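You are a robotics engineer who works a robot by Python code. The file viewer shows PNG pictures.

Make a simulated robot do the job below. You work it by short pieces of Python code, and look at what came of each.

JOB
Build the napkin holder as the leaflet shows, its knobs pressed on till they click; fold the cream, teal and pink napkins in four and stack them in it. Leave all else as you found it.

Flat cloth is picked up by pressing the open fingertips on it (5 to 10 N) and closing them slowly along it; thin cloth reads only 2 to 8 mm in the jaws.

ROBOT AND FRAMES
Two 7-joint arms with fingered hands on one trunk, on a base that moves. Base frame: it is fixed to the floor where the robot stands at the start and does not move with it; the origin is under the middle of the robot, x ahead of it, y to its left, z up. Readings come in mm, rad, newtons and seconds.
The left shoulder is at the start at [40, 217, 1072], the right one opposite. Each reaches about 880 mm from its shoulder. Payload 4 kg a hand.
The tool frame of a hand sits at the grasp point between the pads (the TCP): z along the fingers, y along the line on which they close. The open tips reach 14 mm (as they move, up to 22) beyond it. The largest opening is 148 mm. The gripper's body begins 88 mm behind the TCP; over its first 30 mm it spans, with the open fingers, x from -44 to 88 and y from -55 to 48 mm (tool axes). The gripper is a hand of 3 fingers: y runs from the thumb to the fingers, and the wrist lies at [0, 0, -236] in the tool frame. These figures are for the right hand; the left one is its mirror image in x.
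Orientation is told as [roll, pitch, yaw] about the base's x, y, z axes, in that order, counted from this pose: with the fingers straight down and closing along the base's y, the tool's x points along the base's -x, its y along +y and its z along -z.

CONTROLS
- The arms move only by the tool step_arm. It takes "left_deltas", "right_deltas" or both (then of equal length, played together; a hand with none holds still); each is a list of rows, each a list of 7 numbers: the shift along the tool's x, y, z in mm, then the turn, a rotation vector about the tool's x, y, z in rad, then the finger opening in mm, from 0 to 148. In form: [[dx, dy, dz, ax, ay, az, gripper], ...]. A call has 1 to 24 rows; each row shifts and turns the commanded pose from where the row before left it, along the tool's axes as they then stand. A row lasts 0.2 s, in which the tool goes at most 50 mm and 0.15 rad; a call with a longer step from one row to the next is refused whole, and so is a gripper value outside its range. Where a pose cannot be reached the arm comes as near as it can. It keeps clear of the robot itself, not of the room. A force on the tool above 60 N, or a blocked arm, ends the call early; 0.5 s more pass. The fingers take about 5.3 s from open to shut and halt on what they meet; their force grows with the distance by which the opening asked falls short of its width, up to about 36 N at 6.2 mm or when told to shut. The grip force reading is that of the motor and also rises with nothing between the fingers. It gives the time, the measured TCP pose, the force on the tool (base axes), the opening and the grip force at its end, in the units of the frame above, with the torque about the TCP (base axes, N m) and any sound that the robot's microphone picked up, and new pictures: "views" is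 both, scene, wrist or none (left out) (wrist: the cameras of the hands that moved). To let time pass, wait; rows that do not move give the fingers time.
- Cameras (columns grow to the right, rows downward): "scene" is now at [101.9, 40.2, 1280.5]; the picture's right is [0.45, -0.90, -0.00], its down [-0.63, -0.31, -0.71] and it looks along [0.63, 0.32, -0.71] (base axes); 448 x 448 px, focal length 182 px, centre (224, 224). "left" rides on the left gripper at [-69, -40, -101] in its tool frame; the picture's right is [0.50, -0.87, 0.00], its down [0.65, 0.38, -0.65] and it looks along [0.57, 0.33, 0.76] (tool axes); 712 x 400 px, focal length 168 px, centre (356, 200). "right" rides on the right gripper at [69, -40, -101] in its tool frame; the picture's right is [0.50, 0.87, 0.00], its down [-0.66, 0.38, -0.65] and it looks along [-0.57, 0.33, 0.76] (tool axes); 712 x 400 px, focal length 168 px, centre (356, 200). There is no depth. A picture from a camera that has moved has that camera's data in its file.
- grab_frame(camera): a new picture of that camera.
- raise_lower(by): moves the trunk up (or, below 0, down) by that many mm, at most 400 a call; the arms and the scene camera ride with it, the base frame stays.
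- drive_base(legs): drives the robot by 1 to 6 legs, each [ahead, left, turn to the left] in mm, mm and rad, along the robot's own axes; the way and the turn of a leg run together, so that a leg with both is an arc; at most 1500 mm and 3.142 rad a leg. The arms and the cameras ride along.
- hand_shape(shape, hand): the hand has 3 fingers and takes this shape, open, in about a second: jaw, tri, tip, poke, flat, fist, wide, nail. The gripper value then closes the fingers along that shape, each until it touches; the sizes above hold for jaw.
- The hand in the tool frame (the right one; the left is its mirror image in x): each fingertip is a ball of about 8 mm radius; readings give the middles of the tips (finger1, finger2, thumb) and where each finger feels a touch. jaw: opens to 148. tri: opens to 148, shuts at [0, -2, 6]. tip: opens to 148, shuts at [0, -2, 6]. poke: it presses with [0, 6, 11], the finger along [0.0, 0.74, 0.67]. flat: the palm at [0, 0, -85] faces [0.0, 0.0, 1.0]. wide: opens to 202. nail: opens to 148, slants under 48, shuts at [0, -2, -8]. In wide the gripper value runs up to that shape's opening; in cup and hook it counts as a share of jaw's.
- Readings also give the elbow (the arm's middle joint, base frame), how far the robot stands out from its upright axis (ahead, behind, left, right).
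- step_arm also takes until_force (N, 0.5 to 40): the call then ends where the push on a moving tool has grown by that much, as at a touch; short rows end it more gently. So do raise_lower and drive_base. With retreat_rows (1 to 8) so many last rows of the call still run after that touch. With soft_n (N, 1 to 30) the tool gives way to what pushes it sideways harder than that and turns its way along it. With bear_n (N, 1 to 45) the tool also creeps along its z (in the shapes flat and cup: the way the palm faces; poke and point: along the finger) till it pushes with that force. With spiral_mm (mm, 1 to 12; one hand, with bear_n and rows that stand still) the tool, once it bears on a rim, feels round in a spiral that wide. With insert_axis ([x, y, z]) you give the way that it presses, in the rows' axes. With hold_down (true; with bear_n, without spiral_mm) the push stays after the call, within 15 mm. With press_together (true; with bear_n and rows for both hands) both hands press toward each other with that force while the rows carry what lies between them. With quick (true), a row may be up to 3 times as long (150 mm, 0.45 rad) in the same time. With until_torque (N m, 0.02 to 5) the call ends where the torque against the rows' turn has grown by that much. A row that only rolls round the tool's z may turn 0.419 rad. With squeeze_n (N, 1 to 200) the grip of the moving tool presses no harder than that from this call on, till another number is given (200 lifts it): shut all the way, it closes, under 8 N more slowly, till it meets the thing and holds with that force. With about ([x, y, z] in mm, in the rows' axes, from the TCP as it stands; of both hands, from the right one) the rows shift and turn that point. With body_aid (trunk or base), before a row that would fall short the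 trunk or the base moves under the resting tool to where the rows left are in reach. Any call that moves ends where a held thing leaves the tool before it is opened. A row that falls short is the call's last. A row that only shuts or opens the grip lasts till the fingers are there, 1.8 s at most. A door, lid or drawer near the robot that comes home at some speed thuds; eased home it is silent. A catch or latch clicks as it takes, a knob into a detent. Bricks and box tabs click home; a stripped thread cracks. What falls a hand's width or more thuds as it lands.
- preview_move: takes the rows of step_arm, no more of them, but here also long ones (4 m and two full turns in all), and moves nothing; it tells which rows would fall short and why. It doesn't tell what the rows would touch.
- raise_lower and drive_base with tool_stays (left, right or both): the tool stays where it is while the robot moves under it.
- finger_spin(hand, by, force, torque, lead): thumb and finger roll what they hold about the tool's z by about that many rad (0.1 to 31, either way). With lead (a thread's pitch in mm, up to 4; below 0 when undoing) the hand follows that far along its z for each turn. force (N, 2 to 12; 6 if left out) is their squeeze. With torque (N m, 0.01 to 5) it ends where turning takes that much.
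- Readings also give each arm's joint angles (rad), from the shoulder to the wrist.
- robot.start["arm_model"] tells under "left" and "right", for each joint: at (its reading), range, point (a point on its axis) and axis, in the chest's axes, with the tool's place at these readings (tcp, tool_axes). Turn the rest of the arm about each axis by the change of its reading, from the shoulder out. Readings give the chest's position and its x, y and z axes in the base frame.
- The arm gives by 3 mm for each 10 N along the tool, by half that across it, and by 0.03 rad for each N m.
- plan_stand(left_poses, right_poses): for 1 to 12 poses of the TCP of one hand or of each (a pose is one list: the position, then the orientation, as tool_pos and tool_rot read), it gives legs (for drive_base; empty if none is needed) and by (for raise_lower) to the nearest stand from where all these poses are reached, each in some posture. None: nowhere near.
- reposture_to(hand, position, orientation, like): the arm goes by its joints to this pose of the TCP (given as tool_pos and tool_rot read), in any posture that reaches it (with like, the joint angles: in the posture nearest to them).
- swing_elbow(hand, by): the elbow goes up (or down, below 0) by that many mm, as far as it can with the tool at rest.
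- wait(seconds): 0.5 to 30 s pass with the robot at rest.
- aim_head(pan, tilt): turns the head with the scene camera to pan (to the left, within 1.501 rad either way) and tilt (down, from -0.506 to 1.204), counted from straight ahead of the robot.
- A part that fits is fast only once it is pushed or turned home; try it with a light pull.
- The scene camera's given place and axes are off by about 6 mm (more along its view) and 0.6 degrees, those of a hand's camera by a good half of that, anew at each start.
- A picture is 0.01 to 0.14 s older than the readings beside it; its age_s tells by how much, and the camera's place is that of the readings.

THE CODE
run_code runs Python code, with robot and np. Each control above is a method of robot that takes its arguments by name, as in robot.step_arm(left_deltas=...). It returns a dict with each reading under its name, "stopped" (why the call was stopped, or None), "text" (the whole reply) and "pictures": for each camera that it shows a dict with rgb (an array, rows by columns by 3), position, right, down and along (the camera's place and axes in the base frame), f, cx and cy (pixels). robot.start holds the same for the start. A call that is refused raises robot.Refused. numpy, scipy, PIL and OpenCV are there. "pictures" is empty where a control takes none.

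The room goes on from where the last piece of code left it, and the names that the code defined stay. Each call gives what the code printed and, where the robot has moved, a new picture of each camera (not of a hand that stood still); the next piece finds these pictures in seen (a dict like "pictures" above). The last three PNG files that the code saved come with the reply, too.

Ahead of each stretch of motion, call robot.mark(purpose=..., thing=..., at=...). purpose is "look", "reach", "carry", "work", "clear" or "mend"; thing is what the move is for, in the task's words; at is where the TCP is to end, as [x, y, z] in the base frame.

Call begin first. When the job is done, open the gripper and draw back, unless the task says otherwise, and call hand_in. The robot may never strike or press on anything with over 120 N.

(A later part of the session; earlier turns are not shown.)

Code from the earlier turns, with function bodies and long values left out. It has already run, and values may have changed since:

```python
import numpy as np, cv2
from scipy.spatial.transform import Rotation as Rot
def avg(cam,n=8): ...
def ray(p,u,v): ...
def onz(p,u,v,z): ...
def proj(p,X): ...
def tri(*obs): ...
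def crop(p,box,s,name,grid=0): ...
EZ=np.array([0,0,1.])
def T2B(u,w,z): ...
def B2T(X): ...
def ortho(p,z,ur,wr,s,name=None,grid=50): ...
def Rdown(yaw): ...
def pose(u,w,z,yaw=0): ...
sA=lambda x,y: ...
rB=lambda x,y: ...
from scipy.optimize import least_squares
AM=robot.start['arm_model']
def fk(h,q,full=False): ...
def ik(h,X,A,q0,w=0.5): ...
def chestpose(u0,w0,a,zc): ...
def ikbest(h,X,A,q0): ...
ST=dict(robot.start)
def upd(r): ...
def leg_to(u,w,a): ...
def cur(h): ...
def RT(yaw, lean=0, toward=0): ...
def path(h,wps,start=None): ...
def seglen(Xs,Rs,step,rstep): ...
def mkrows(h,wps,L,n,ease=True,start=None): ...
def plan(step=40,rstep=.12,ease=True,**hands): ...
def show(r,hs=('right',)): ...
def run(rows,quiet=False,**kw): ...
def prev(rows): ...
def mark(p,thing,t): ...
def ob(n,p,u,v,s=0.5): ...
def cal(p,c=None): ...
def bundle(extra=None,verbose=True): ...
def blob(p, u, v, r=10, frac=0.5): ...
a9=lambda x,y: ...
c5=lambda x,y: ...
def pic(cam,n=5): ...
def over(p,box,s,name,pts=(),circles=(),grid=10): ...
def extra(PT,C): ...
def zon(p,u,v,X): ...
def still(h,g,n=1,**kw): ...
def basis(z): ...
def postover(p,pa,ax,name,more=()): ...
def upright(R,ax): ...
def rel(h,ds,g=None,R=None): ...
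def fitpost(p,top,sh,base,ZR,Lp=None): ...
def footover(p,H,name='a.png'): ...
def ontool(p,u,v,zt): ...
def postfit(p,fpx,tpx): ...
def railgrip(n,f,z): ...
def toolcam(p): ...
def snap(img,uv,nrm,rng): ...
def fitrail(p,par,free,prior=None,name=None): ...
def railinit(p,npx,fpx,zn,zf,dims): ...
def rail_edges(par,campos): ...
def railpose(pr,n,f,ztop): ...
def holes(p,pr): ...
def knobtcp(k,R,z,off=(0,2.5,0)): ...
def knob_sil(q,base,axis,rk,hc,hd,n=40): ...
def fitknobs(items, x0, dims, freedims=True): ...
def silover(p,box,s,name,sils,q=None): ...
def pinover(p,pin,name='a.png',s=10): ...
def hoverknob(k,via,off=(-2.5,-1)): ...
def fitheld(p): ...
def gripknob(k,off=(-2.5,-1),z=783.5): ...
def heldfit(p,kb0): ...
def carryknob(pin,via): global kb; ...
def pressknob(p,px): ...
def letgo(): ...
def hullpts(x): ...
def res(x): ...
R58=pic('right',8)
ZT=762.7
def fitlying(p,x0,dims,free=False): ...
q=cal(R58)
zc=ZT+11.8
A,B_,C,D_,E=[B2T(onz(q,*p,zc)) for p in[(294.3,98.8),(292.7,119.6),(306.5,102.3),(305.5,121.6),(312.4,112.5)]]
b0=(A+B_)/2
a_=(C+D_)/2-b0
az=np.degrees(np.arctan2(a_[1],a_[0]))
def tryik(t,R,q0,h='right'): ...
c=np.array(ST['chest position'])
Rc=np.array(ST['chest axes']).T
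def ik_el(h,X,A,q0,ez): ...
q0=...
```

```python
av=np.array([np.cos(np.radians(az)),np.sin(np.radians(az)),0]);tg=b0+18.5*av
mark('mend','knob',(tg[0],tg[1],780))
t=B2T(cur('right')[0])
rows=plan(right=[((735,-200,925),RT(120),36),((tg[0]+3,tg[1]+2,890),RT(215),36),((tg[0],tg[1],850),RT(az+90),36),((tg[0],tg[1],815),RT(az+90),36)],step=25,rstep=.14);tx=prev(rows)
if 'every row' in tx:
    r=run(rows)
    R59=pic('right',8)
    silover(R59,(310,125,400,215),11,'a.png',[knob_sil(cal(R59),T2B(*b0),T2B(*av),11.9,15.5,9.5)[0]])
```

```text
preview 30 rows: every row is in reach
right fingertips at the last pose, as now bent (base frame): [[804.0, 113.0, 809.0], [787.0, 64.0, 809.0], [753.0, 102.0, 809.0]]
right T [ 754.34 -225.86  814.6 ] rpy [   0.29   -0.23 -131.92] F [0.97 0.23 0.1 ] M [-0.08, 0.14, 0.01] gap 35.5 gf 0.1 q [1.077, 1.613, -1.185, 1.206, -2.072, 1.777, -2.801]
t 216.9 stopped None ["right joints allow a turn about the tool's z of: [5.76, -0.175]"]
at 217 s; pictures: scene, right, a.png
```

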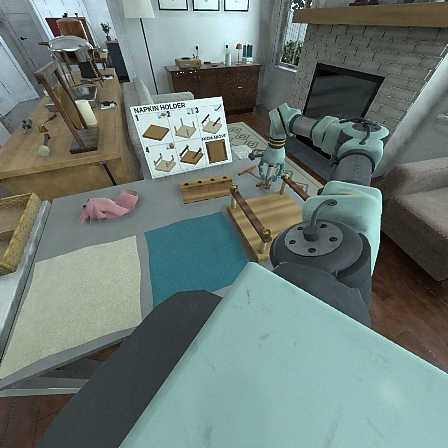

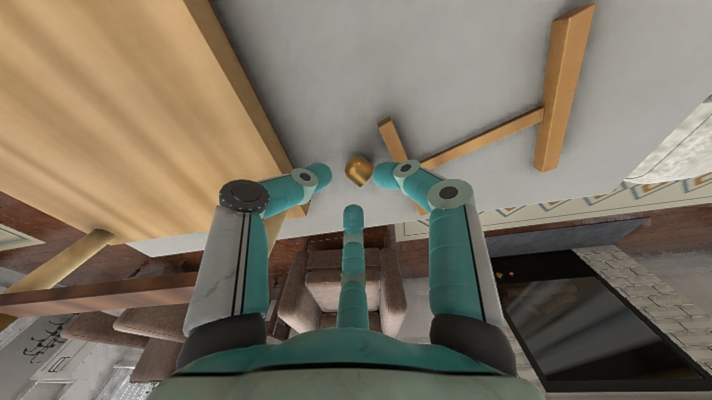

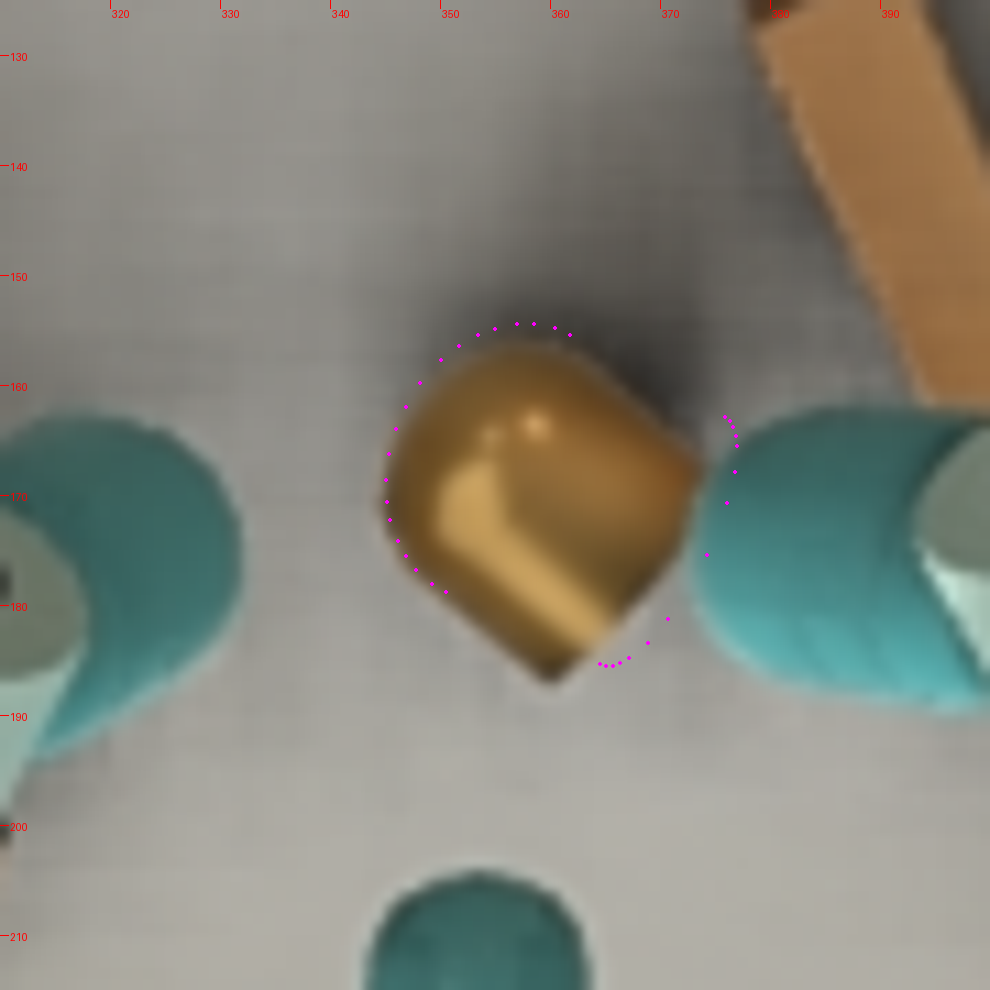

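```python
P59=np.array([(552,686),(480,628),(410,572),(381,505),(395,440),(440,378),(520,343),(575,352),(640,405),(705,462),(690,530),(640,605),(600,648)])/11+[310,125]
P58=np.array([(388,303),(480,325),(590,358),(650,420),(678,520),(655,610),(570,665),(470,650),(365,634),(368,500),(378,400)])/16+[270,80]
def lres(y):
    a=T2B(np.cos(y[2]),np.sin(y[2]),0);out=[]
    for p,P_ in((R59,P59),(R58,P58)):
        off=T2B(y[6],y[7],0) if p is R58 else 0
        uv,N,d=knob_sil(cal(p),T2B(y[0],y[1],ZT+y[3])+off,a,*y[3:6],n=120);out+=list((P_@N.T-d).max(1))
    return np.r_[out,y[6:]/3]
r_=least_squares(lres,[b0[0],b0[1],np.radians(az),11.9,15.5,9.5,0,0]);y=r_.x;print(y,np.degrees(y[2]),r_.fun.round(1))
silover(R59,(310,125,400,215),11,'a.png',[knob_sil(cal(R59),T2B(y[0],y[1],ZT+y[3]),T2B(np.cos(y[2]),np.sin(y[2]),0),*y[3:6])[0]])
```

```text
[ 764.48 -237.68    2.32   12.26   10.59   11.6     1.28    0.73] 133.03837516793567 [ 0.9 -0.6 -0.7 -0.1 -0.3 -0.2  0.2  0.3 -0.8 -0.1  0.1 -0.5 -0.6  1.2 -0.2  0.3  0.3  0.3  0.3  0.  -0.   1.1 -0.5 -0.3  0.4  0.2]
at 217 s; pictures: a.png
```

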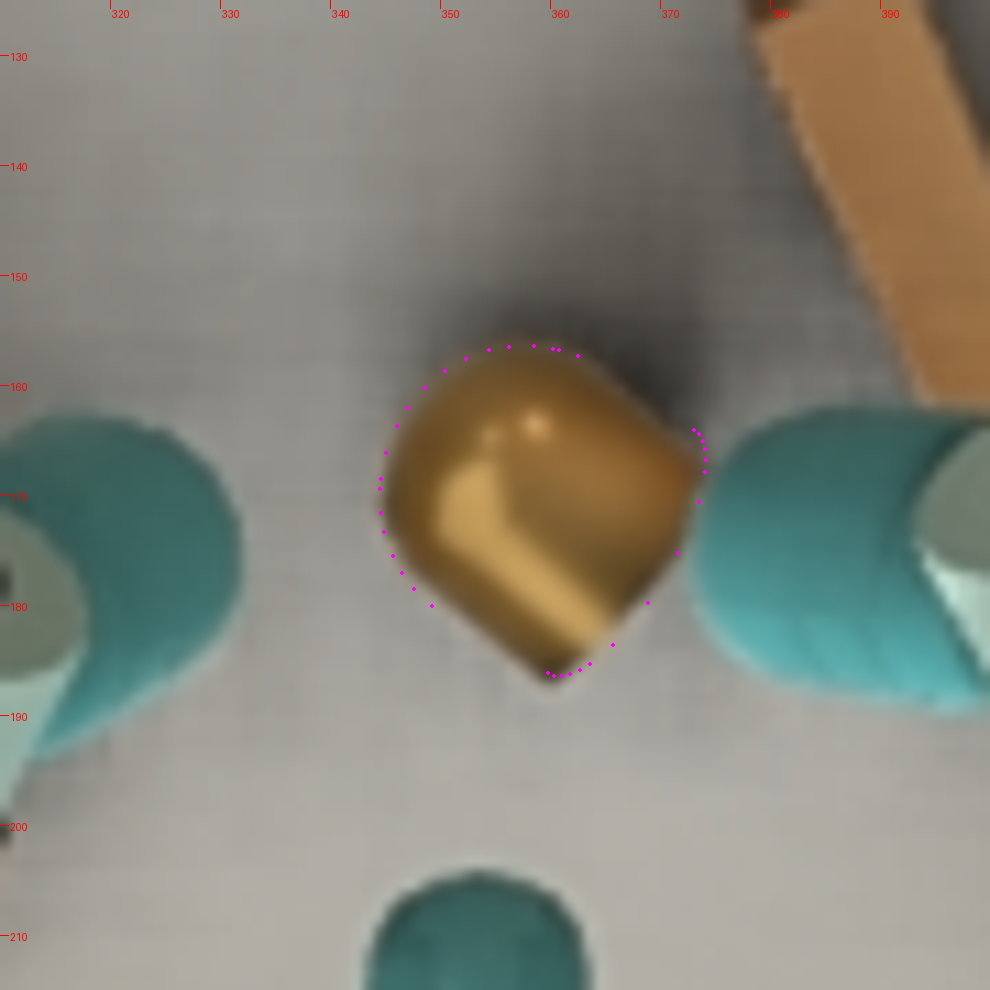

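```python
az=134.5;av=np.array([np.cos(np.radians(az)),np.sin(np.radians(az)),0]);b0=np.array([764.7,-237.6,0]);tg=b0+18*av;Rl=RT(az+90)
r=run(plan(right=[((tg[0],tg[1],802),Rl,37)],step=8),quiet=True)
d=tg-B2T(cur('right')[0]);print(d)
r=run(rel('right',[(d[0],d[1],-3)]+[(0,0,-4)]*4+[(0,0,779.8-(ST['right_tool_pos'][2]-19))]),until_force=4)
R60=pic('right',4);crop(R60,(310,145,400,235),8,'a.png',10)
if not r['stopped']:
    r=still('right',17,1,squeeze_n=6);print(ST['right_fingertips'])
    R61=pic('right',5);crop(R61,(310,145,400,235),10,'b.png',10)
```

```text
[   0.3    -0.55 -802.4 ]
right T [ 752.27 -224.86  779.9 ] rpy [  -0.4     0.   -135.18] F [ 0.41 -0.07  0.  ] M [0.0, 0.07, 0.02] gap 35.8 gf 0.2 q [1.019, 1.597, -1.246, 1.187, -1.957, 1.635, -2.698]
t 219.3 stopped None ["right joints allow a turn about the tool's z of: [5.585, -0.175]"]
right T [ 752.48 -224.62  779.8 ] rpy [  -0.4     0.   -135.18] F [ 0.21  0.24 -0.2 ] M [-0.04, 0.02, 0.03] gap 24.0 gf 6.2 q [1.019, 1.597, -1.246, 1.187, -1.957, 1.635, -2.698]
t 220.6 stopped None ['left_mean force: [0.51, -0.44, 0.89]', 'right_mean force: [0.51, 0.1, -0.1]', 'right_touch: [[12.8, 6.2, 6.4], [-10.6, 6.9, 5.4], [0.6, -7.8, 6.0]]', "right joints allow a turn about the tool's z of: [5.585, -0.175]"]
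[[18.3, 7.5, 4.6], [-16.9, 6.9, 5.2], [0.0, -15.1, 4.0]]
at 221 s; pictures: scene, right, a.png, b.png
```

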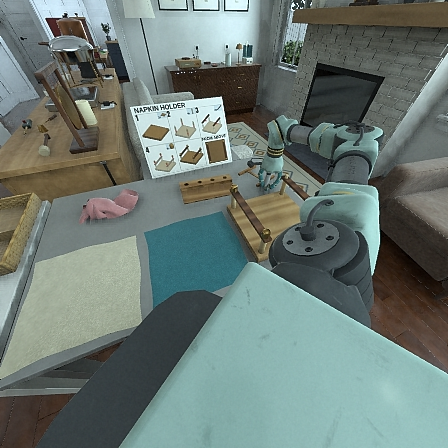

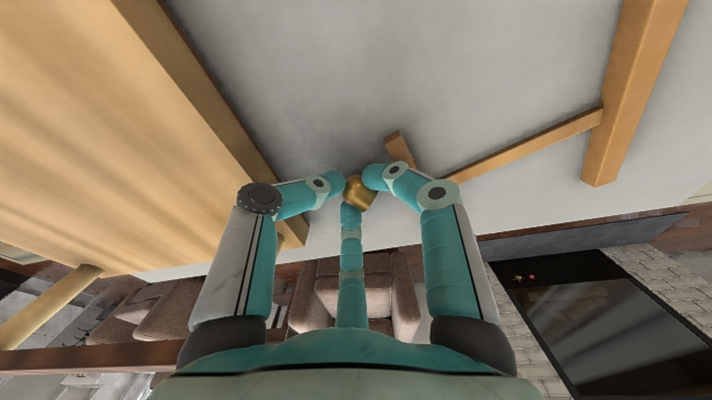

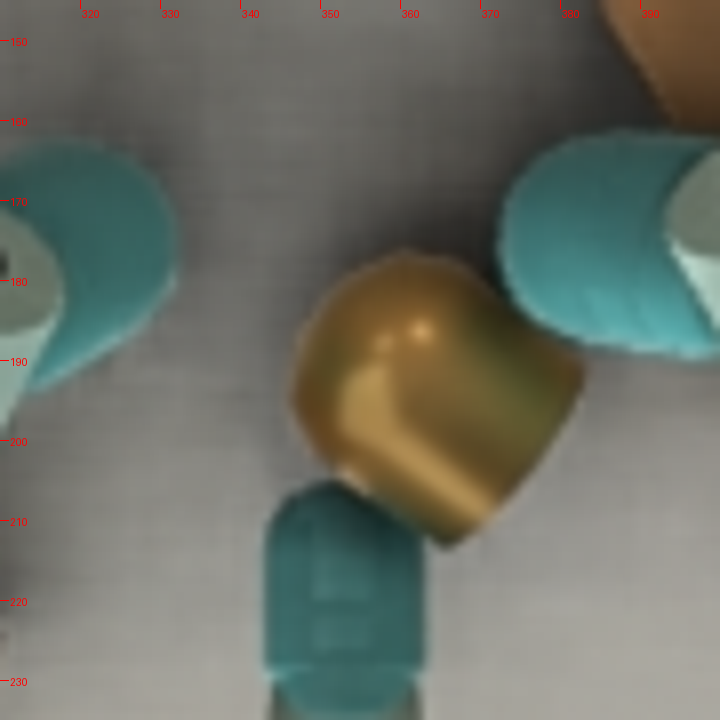

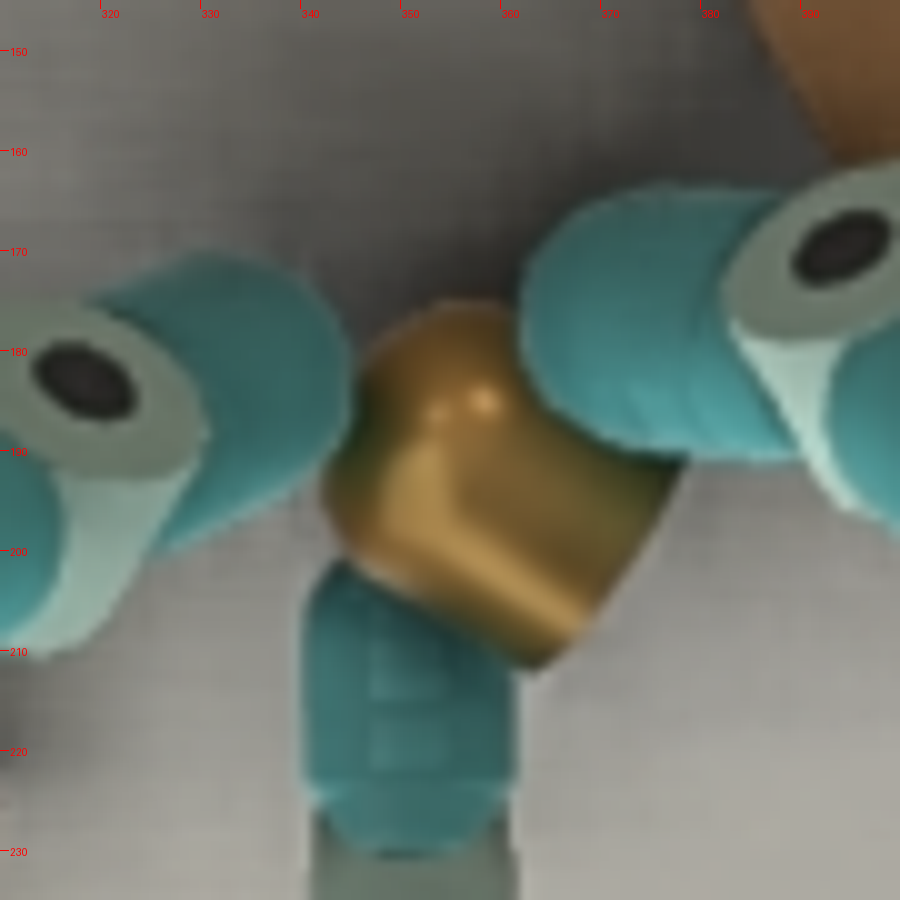

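```python
r=run(rel('right',[(0,0,4),(0,0,7),(0,0,9)],g=17),views='wrist');print(ST['right_fingertips'])
R62=pic('right',5);crop(R62,(310,145,400,235),10,'b.png',10)
rows=plan(right=[((772,-190,812),RT(218)),((795,-60,818),RT(205)),((790,130,818),RT(192)),((765,290,805),RT(190)),((750,370,800),RT(190,25,100))],step=26,rstep=.1);prev(rows)
```

```text
right T [ 752.41 -225.03  800.2 ] rpy [  -0.4     0.   -135.18] F [ 0.83 -0.36 -1.  ] M [0.01, 0.15, -0.02] gap 24.0 gf 6.2 q [1.042, 1.607, -1.203, 1.196, -2.014, 1.717, -2.728]
t 221.7 stopped None ['right_touch: [[11.3, 5.6, 6.0], [-11.7, 6.5, 4.7], [-0.1, -7.6, 5.4]]', "right joints allow a turn about the tool's z of: [5.585, -0.175]"]
[[18.3, 7.5, 4.6], [-16.9, 6.9, 5.2], [0.0, -15.1, 4.0]]
preview 25 rows: every row is in reach
right fingertips at the last pose, as now bent (base frame): [[560.0, 645.0, 792.0], [531.0, 626.0, 792.0], [534.0, 651.0, 802.0]]
at 222 s; pictures: scene, right, b.png
```

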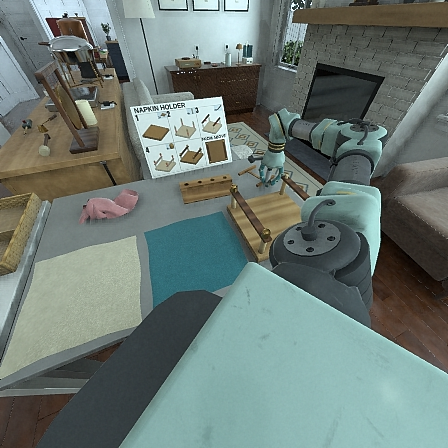

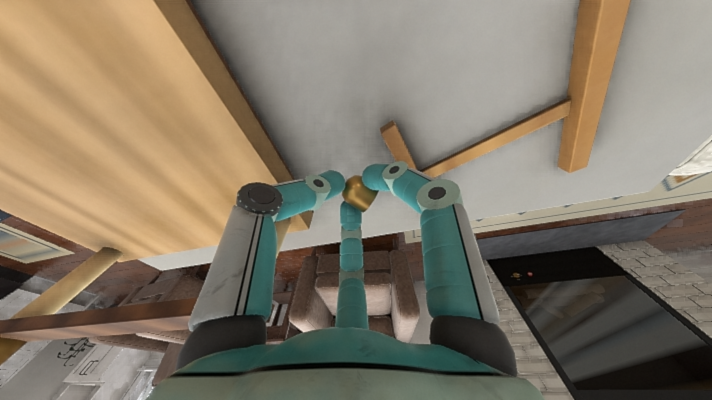

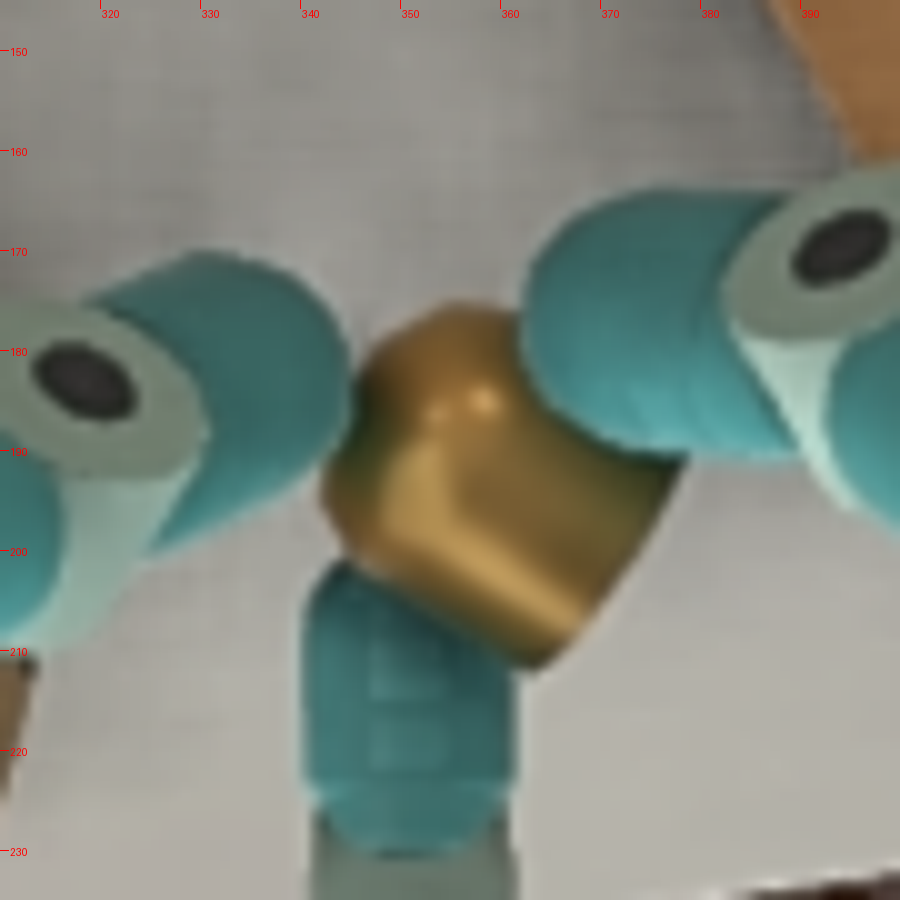

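```python
mark('mend','knob',(750,390,782))
r=run(rows);print(ST['right_fingertips'],'elbow',B2T(ST['right_elbow']))
R63=pic('right',5);crop(R63,(310,145,400,235),8,'b.png',10)
rows=plan(right=[((750,385,802),RT(190,48,100))],step=26,rstep=.08);prev(rows)
```

```text
right T [751.82 370.6  799.6 ] rpy [ -25.1     0.17 -170.31] F [ 0.67  0.04 -2.1 ] M [0.06, 0.17, 0.06] gap 23.7 gf 6.4 q [1.136, 0.651, -0.934, 1.33, -2.285, 1.763, -1.192]
t 228.5 stopped None ['right_touch: [[11.8, 5.4, 6.6], [-10.2, 7.2, 4.8], [0.6, -7.8, 5.5]]', "right joints allow a turn about the tool's z of: [4.538, -1.92]"]
[[17.0, 6.9, 4.4], [-16.9, 6.9, 5.2], [0.0, -15.1, 4.0]] elbow [611.25  42.76 960.  ]
preview 5 rows: every row is in reach
right fingertips at the last pose, as now bent (base frame): [[550.0, 659.0, 793.0], [522.0, 641.0, 793.0], [528.0, 662.0, 810.0]]
at 228 s; pictures: scene, right, b.png
```

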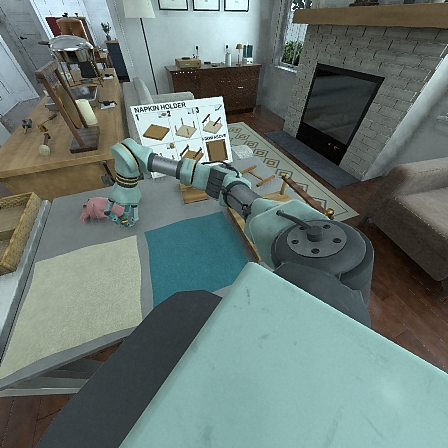

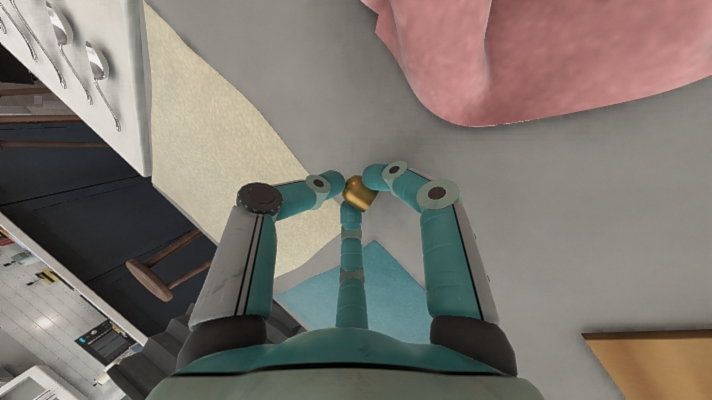

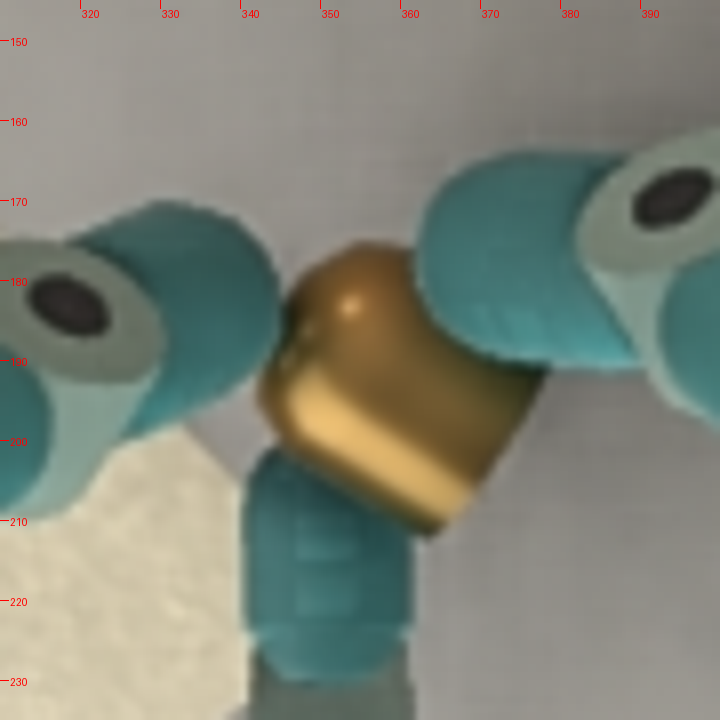

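```python
r=upd(robot.swing_elbow(hand='right',by=100));show(r);print('elbow',B2T(ST['right_elbow']))
rows=plan(right=[((748,410,802),RT(190,46,100))],step=20,rstep=.08);tx=prev(rows)
if 'every row' in tx and ST['right_elbow'][2]>1020:
    r=run(rows);print(ST['right_fingertips'],'elbow',B2T(ST['right_elbow']))
```

```text
right T [752.   370.52 799.7 ] rpy [ -25.1     0.17 -170.31] F [ 0.65  0.48 -2.2 ] M [-0.01, 0.14, 0.06] gap 23.7 gf 6.4 q [1.531, 0.733, -1.695, 1.328, -1.642, 1.239, -1.011]
t 230.1 stopped None ['right_touch: [[11.5, 6.4, 5.7], [-11.4, 7.6, 5.2], [0.9, -7.6, 5.7]]']
elbow [ 628.14   28.91 1059.  ]
preview 5 rows: every row is in reach
right fingertips at the last pose, as now bent (base frame): [[538.0, 681.0, 793.0], [510.0, 663.0, 793.0], [516.0, 684.0, 810.0]]
right T [747.46 409.64 801.3 ] rpy [ -45.72    0.   -169.91] F [ 0.88 -0.49 -2.3 ] M [0.2, 0.25, 0.12] gap 23.7 gf 6.1 q [1.312, 0.771, -1.456, 1.297, -1.396, 1.019, -1.19]
t 231.6 stopped None ['right_touch: [[11.1, 5.7, 5.9], [-10.8, 7.5, 4.8], [0.2, -7.5, 5.3]]', "right joints allow a turn about the tool's z of: [4.887, -1.745]"]
[[17.0, 6.9, 4.4], [-16.9, 6.9, 5.2], [0.0, -15.1, 4.0]] elbow [ 619.28   10.95 1005.  ]
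at 232 s; pictures: scene, right
```

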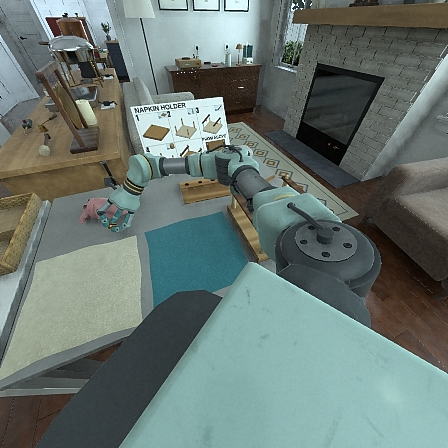

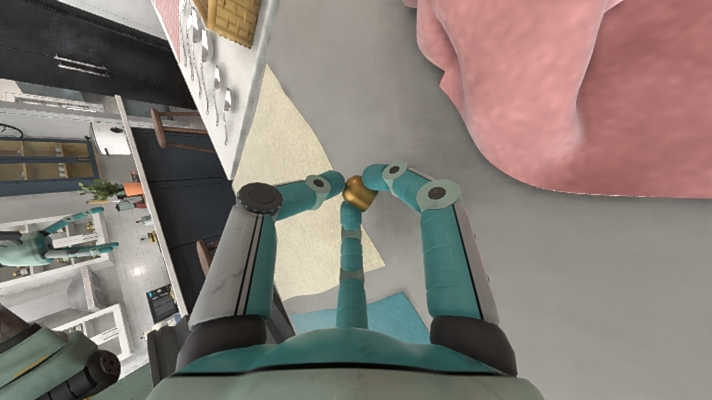

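```python
P62=np.array([(690,457),(640,545),(590,622),(540,673),(450,625),(362,567),(323,490),(400,318),(460,299),(510,310)])/10+[310,145]
P60=np.array([(586,372),(545,450),(495,512),(448,550),(400,522),(335,475),(291,400),(310,325),(350,275),(410,250),(470,268),(520,310)])/8+[310,145]
def hres(y):
    out=[]
    for p,P_,o in((R62,P62,y[:5]),(R60,P60,y[5:10])):
        a=Rot.from_rotvec([o[3],0,o[4]]).apply([0,-1,0])
        uv,N,d=knob_sil(toolcam(p),o[:3],a,*y[10:13],n=120);out+=list((P_@N.T-d).max(1)/.4)
    return np.r_[out,(y[10]-11.9)/.2,(y[7]-5.3)/2,(y[2]-4.5)/2,(y[0]-0.3)/1,y[5]/1.5]
r_=least_squares(hres,[0,14,5,0,0,0,18,5,0,0,11.9,15,7]);y=r_.x
print(y[:3],np.degrees(y[3:5]),y[5:8],np.degrees(y[8:10]),y[10:],r_.cost)
ak=Rot.from_rotvec([y[3],0,y[4]]).apply([0,-1,0]);bk=y[:3];print(ak)
silover(R62,(310,145,400,235),9,'a.png',[knob_sil(toolcam(R62),bk,ak,*y[10:13])[0]])
```

```text
code22:6: RuntimeWarning: invalid value encountered in divide
  x=np.cross([0,1,0],z);x/=np.linalg.norm(x);return np.array([x,np.cross(z,x),z]).T
Traceback (most recent call last):
  File "code102", line 10, in <module>
    r_=least_squares(hres,[0,14,5,0,0,0,18,5,0,0,11.9,15,7]);y=r_.x
ValueError: Residuals are not finite in the initial point.
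at 232 s; pictures: none, as the robot has not moved
```

```python
def basis(z):
    x=np.cross([0,1,0] if abs(z[1])<.7 else [0,0,1],z);x=x/np.linalg.norm(x);return np.array([x,np.cross(z,x),z]).T
r_=least_squares(hres,[0,14,5,0,0,0,18,5,0,0,11.9,15,7]);y=r_.x
print(y[:3],np.degrees(y[3:5]),y[5:8],np.degrees(y[8:10]),y[10:],r_.cost)
ak=Rot.from_rotvec([y[3],0,y[4]]).apply([0,-1,0]);bk=y[:3];print(ak)
silover(R62,(310,145,400,235),9,'a.png',[knob_sil(toolcam(R62),bk,ak,*y[10:13])[0]])
```

```text
[-0.22 17.06  3.32] [-15.55  -1.79] [-0.83 20.36  3.23] [-18.4    0.96] [11.97 15.57  8.91] 5.706353886534485
[-0.03 -0.96  0.27]
at 232 s; pictures: a.png
```

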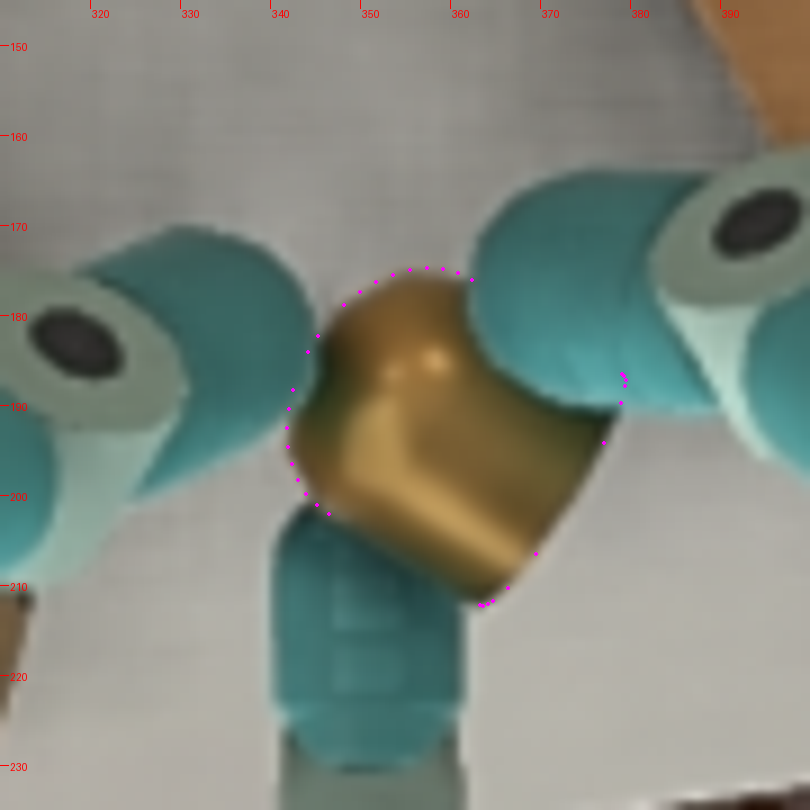

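```python
r=upd(robot.swing_elbow(hand='right',by=60));print('elbow',B2T(ST['right_elbow']))
rows=plan(right=[((748,430,800),RT(190,68,100))],step=20,rstep=.07);tx=prev(rows)
if 'every row' in tx and ST['right_elbow'][2]>1040:
    r=run(rows);print(ST['right_fingertips'],'elbow',B2T(ST['right_elbow']))
    if ST['right_elbow'][2]>975 and not r['stopped']:
        r=run(rel('right',[(0,0,-2)]*9,g=17),until_force=3);print(ST['right_fingertips'],'elbow',B2T(ST['right_elbow']))
    R64=pic('right',5);silover(R64,(310,145,400,235),9,'a.png',[knob_sil(toolcam(R64),bk,ak,*y[10:13])[0]])
    X,R=R64['tool'];print('base',B2T(X+R@bk),'axis',B2T(R@ak))
```

```text
elbow [ 627.6    22.61 1064.  ]
preview 6 rows: every row is in reach
right fingertips at the last pose, as now bent (base frame): [[528.0, 703.0, 792.0], [500.0, 685.0, 792.0], [510.0, 700.0, 813.0]]
right T [748.11 430.28 799.7 ] rpy [ -68.01    0.   -170.19] F [ 1.34  0.84 -1.8 ] M [0.06, 0.2, 0.29] gap 24.0 gf 6.2 q [1.237, 0.775, -1.559, 1.189, -0.606, 0.819, -1.796]
t 234.9 stopped None ['right_touch: [[12.3, 6.3, 5.2], [-11.6, 7.1, 5.0], [-0.2, -8.5, 5.3]]', "right joints allow a turn about the tool's z of: [5.411, -1.396]"]
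[[17.9, 6.7, 5.1], [-16.9, 6.9, 5.2], [0.0, -15.1, 4.0]] elbow [613.75   5.72 975.  ]
base [748.46 426.98 782.64] axis [-0.13  0.59  0.79]
at 235 s; pictures: scene, right, a.png
```

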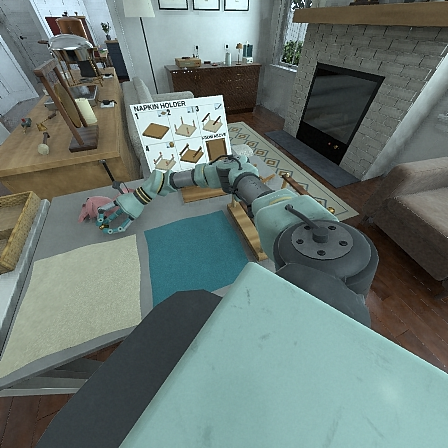

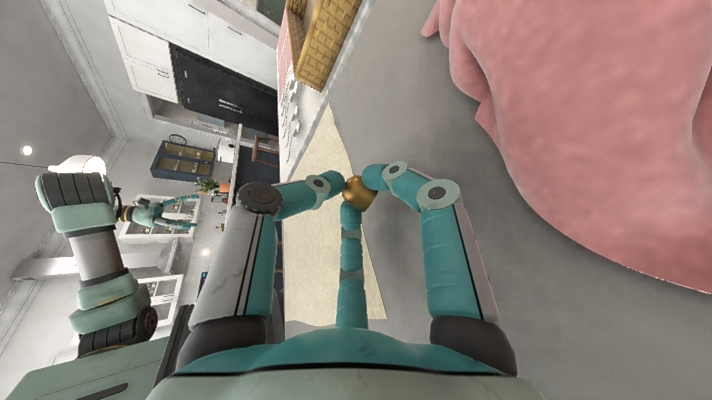

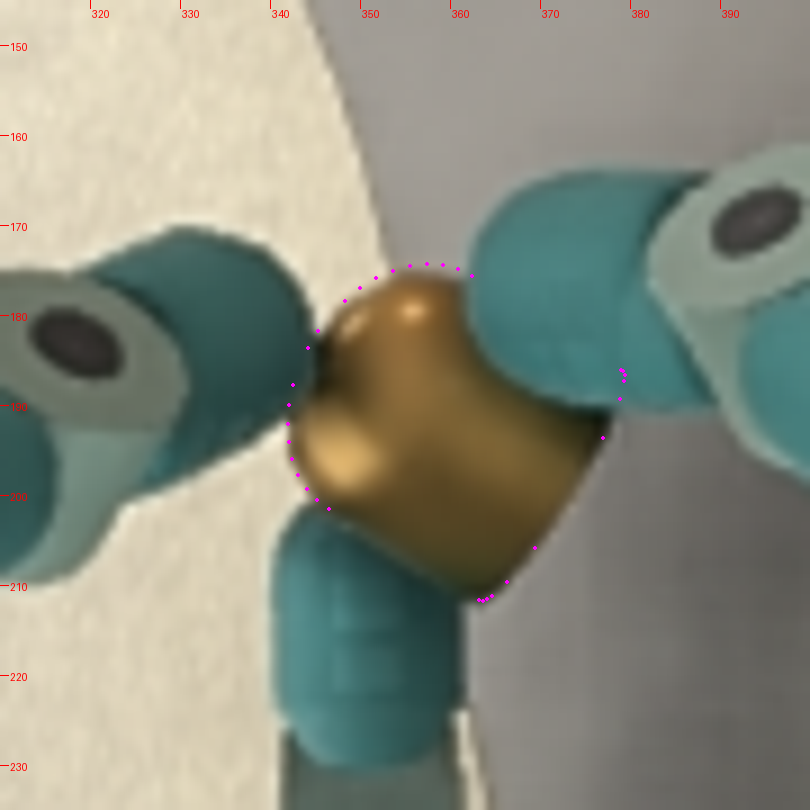

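```python
r=run(rel('right',[(0,0,-2)]*9,g=17),until_force=3);print(ST['right_fingertips'],'elbow',B2T(ST['right_elbow']))
R65=pic('right',5);silover(R65,(310,145,400,235),9,'a.png',[knob_sil(toolcam(R65),bk,ak,*y[10:13])[0]])
X,R=R65['tool'];print('base',B2T(X+R@bk),'axis',B2T(R@ak))
```

```text
right T [748.65 429.5  782.7 ] rpy [ -68.01    0.11 -170.19] F [ 0.71  0.13 -0.3 ] M [0.11, 0.17, 0.14] gap 24.0 gf 6.1 q [1.199, 0.756, -1.539, 1.148, -0.604, 0.834, -1.84]
t 237.1 stopped None ['right_touch: [[12.9, 6.0, 5.2], [-11.3, 6.8, 4.5], [0.2, -7.5, 5.2]]', "right joints allow a turn about the tool's z of: [5.585, -1.222]"]
[[16.8, 6.6, 5.0], [-16.9, 6.9, 5.2], [0.0, -15.1, 4.0]] elbow [611.67  10.98 964.  ]
base [749.03 426.21 765.64] axis [-0.14  0.59  0.79]
at 237 s; pictures: scene, right, a.png
```

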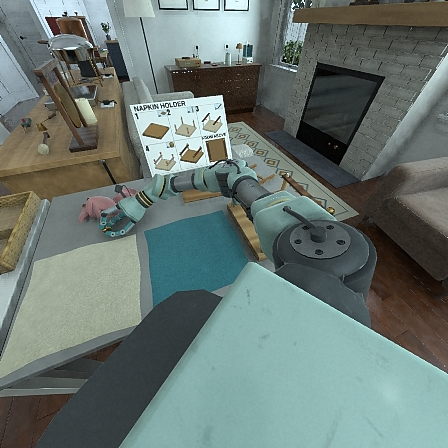

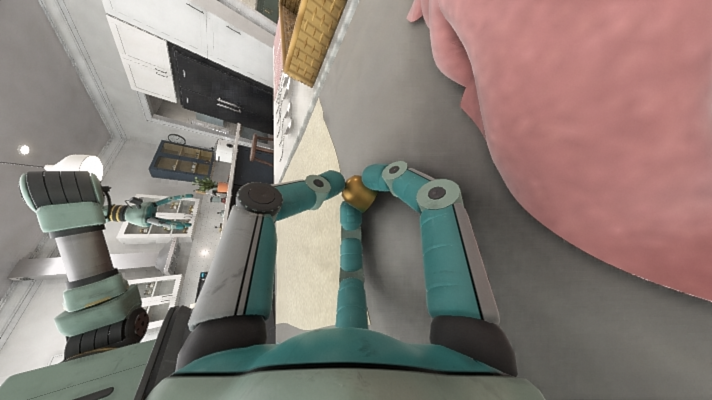

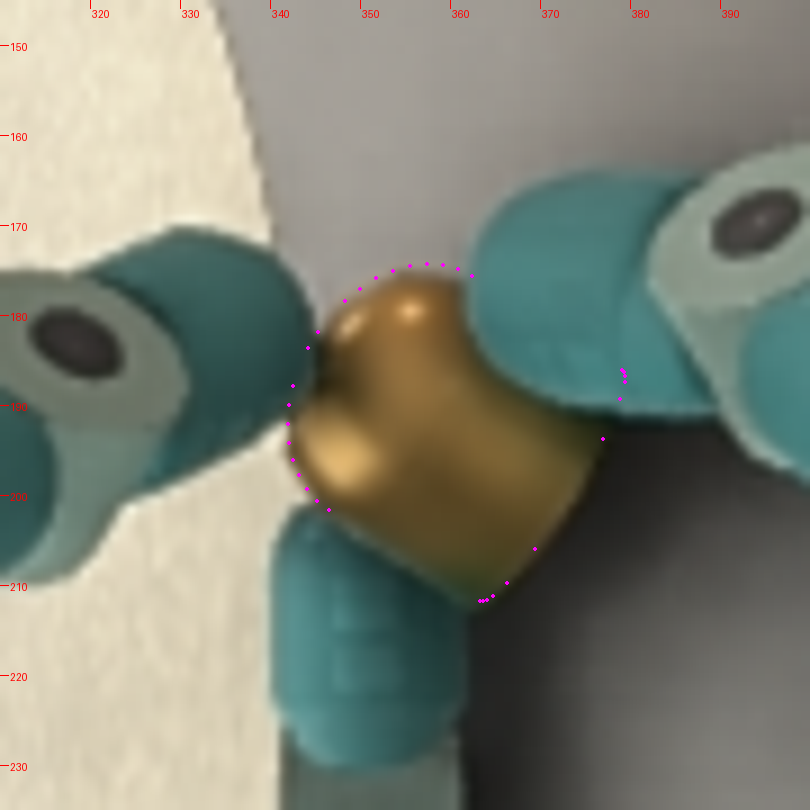

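```python
r=run(rel('right',[(0,0,-1.5)]+[(0.25,-1.4,-0.9)]*4+[(0,0,0)]*2,g=17),until_force=8);print(ST['right_fingertips'],'elbow',B2T(ST['right_elbow']))
R66=pic('right',5);silover(R66,(310,145,400,235),9,'a.png',[knob_sil(toolcam(R66),bk,ak,*y[10:13])[0]])
X,R=R66['tool'];print('base',B2T(X+R@bk),'axis',B2T(R@ak))
```

```text
right T [749.   424.77 779.2 ] rpy [ -68.18    0.11 -170.19] F [0.99 1.53 5.1 ] M [0.08, 0.22, 0.23] gap 23.7 gf 6.0 q [1.185, 0.761, -1.529, 1.14, -0.602, 0.848, -1.861]
t 238.8 stopped None ['left_mean force: [1.18, -0.75, 0.83]', 'right_mean force: [0.23, 1.67, 5.3]', 'right_touch: [[12.1, 5.2, 4.5], [-10.1, 6.3, 5.6], [0.9, -10.0, 3.7]]', "right joints allow a turn about the tool's z of: [5.585, -1.222]"]
[[18.4, 5.7, 5.4], [-16.5, 5.4, 5.0], [-0.3, -15.8, 4.3]] elbow [609.56   8.62 961.  ]
base [749.37 421.53 762.13] axis [-0.14  0.59  0.79]
at 239 s; pictures: scene, right, a.png
```

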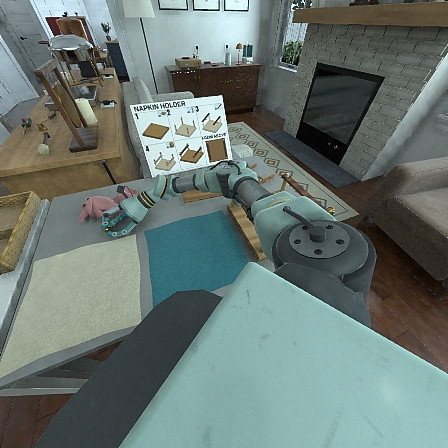

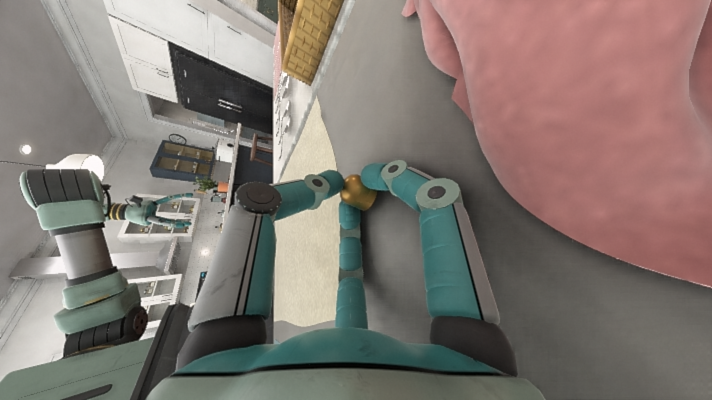

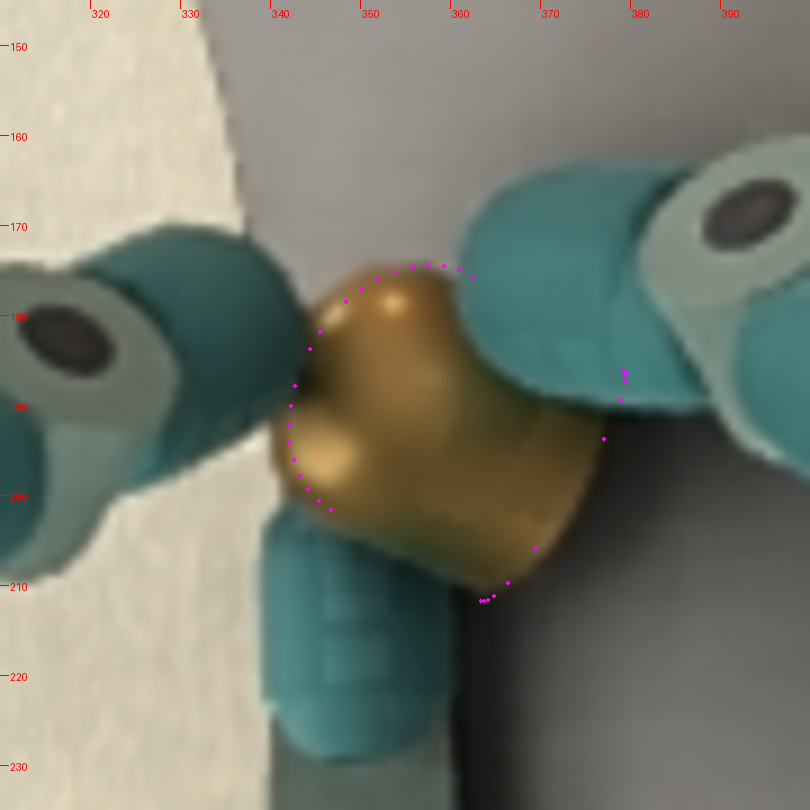

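```python
KS=y[10:13].copy()
def fitheld2(p,P_,x0):
    def f(o):
        a=Rot.from_rotvec([o[3],0,o[4]]).apply([0,-1,0]);uv,N,d=knob_sil(toolcam(p),o[:3],a,*KS,n=120)
        return np.r_[(P_@N.T-d).max(1)/.4,(o[0]+10*a[0]-0.5)/1]
    r_=least_squares(f,x0);o=r_.x;a=Rot.from_rotvec([o[3],0,o[4]]).apply([0,-1,0]);X,R=p['tool']
    print(o[:3],np.degrees(o[3:]),r_.cost,'base',B2T(X+R@o[:3]),'tilt',np.degrees(np.arccos((R@a)[2])))
    silover(p,(310,145,400,235),9,'a.png',[knob_sil(toolcam(p),o[:3],a,*KS)[0]]);return o
o=fitheld2(R66,np.array([(606,415),(590,480),(555,545),(515,582),(485,590),(400,556),(330,524),(285,490),(271,430),(320,297),(365,268),(420,261),(450,270)])/9+[310,145],y[:5])
```

```text
[ 0.61 15.06  4.23] [-0.46 -0.77] 1.1135846259489792 base [749.91 423.24 763.64] tilt 22.294421280077074
at 239 s; pictures: a.png
```

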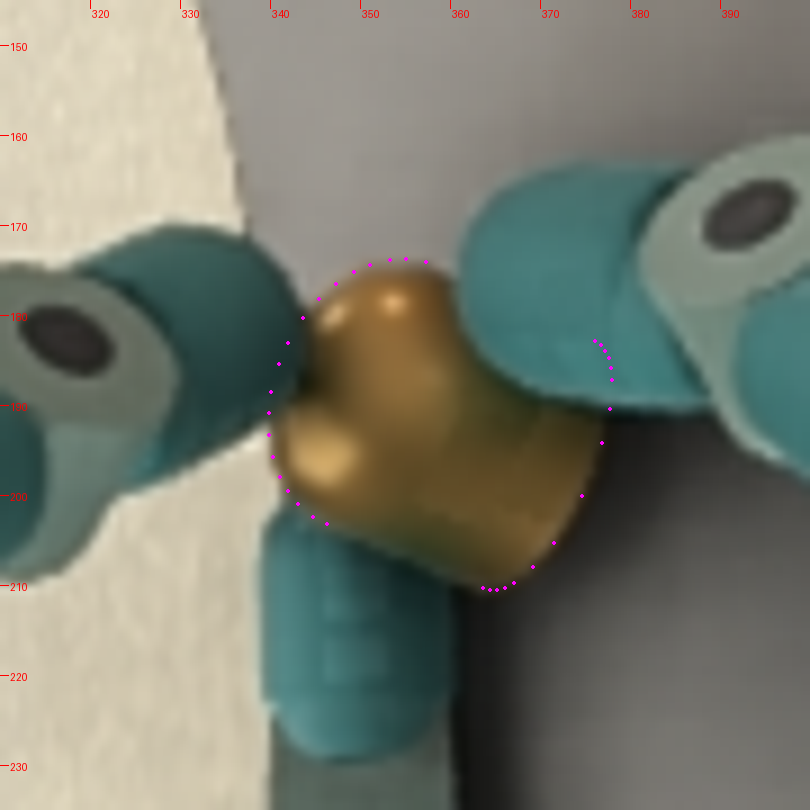

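```python
rows=rel('right',[(0,0,1.8),(0,0,1.0),(0,0,1.5),(0,0,3),(0,0,3),(0,0,3)])
for r_,g in zip(rows['right_deltas'],(28,31,34,38,42,44)): r_[6]=g
r=run(rows);print(ST['right_fingertips'])
R67=pic('right',5);crop(R67,(310,145,410,245),9,'a.png',10)
```

```text
right T [749.   424.77 790.3 ] rpy [ -68.01    0.   -170.19] F [ 1.05  0.42 -1.6 ] M [0.14, 0.23, 0.21] gap 44.2 gf 0.1 q [1.211, 0.775, -1.539, 1.173, -0.613, 0.834, -1.82]
t 241.7 stopped None ["right joints allow a turn about the tool's z of: [5.585, -1.396]"]
[[26.4, 16.6, 6.5], [-26.1, 15.1, 6.0], [0.2, -29.8, 6.3]]
at 242 s; pictures: scene, right, a.png
```

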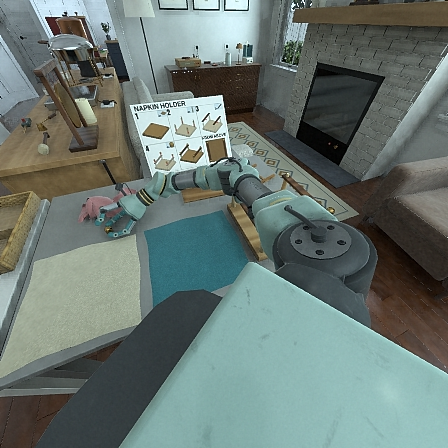

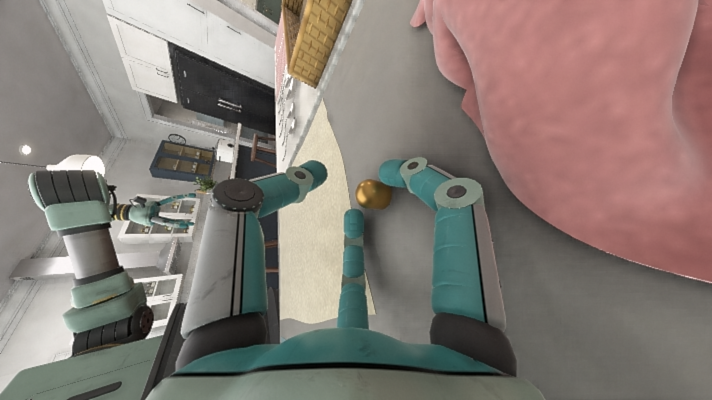

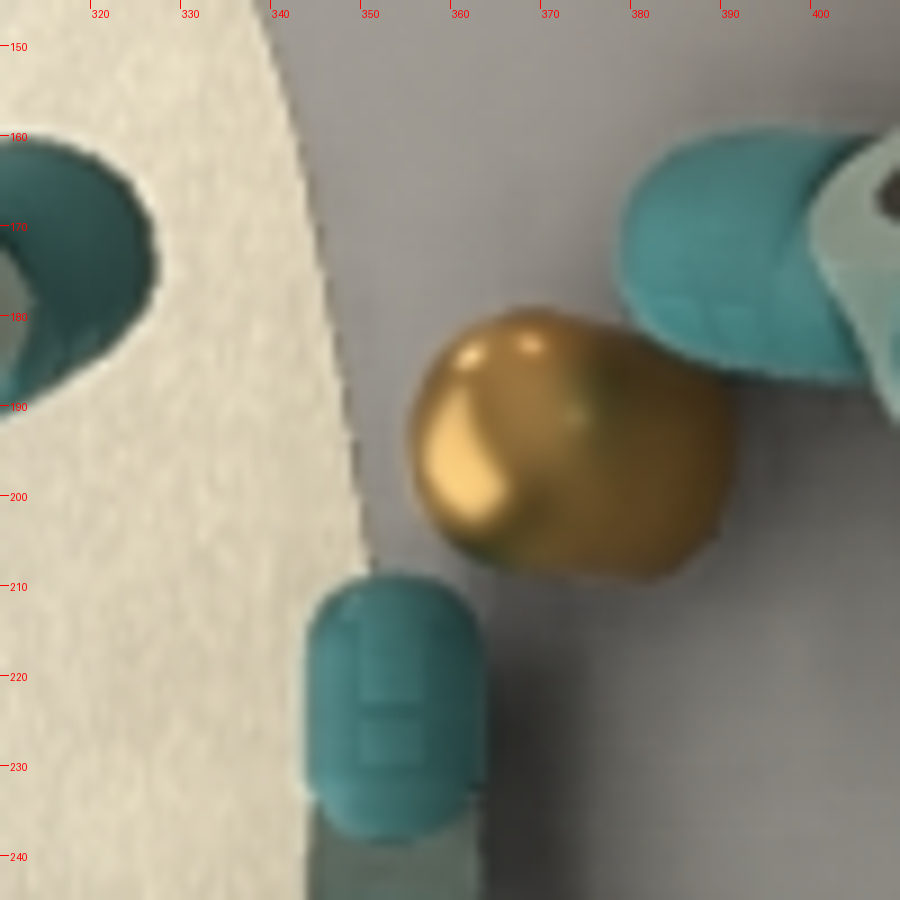

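```python
ZT=760.0
def fitup(p,x0,zb=ZT):
    q=cal(p);x=np.array(x0[:2],float)
    for rng in (4,2.5,1.5,1.5):
        uv,N,d=knob_sil(q,np.r_[x,zb],EZ,*KS);m,w=snap(p['rgb'],uv,N,rng);mm=(m*N).sum(1)
        x=least_squares(lambda y:(knob_sil(q,np.r_[y,zb],EZ,*KS)[2]-mm)*w/.4,x,loss='soft_l1').x
    return np.r_[x,zb]
k=fitup(R67,onz(cal(R67),373,194.5,ZT+12));print(B2T(k));kt=B2T(k)
Rk=RT(140)
rows=plan(right=[((749,424,825),RT(190,62,100),44),((750,420,845),RT(175,30,100),44),((kt[0],kt[1],835),RT(145,4,100),42),((kt[0],kt[1],808),Rk,40)],step=20,rstep=.11);tx=prev(rows)
if 'every row' in tx:
    mark('reach','knob',(kt[0],kt[1],777))
    r=run(rows,squeeze_n=14);print('elbow',B2T(ST['right_elbow']))
    R68=pic('right',5);k=fitup(R68,k);print(B2T(k))
    silover(R68,(310,130,400,220),9,'a.png',[knob_sil(cal(R68),k,EZ,*KS)[0]])
```

```text
[749.76 425.59 760.  ]
preview 15 rows: every row is in reach
right fingertips at the last pose, as now bent (base frame): [[539.0, 665.0, 802.0], [490.0, 681.0, 802.0], [528.0, 717.0, 802.0]]
right T [749.15 425.36 807.6 ] rpy [ -0.11   0.11 140.41] F [ 0.73 -0.32  0.  ] M [0.01, 0.14, 0.01] gap 40.0 gf 0.0 q [1.772, 0.25, -2.204, 0.934, -1.471, 1.471, -0.206]
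t 245.9 stopped None ["right joints allow a turn about the tool's z of: [3.316, -2.793]"]
elbow [ 599.71  194.85 1121.  ]
[748.66 428.35 760.  ]
at 246 s; pictures: scene, right, a.png
```

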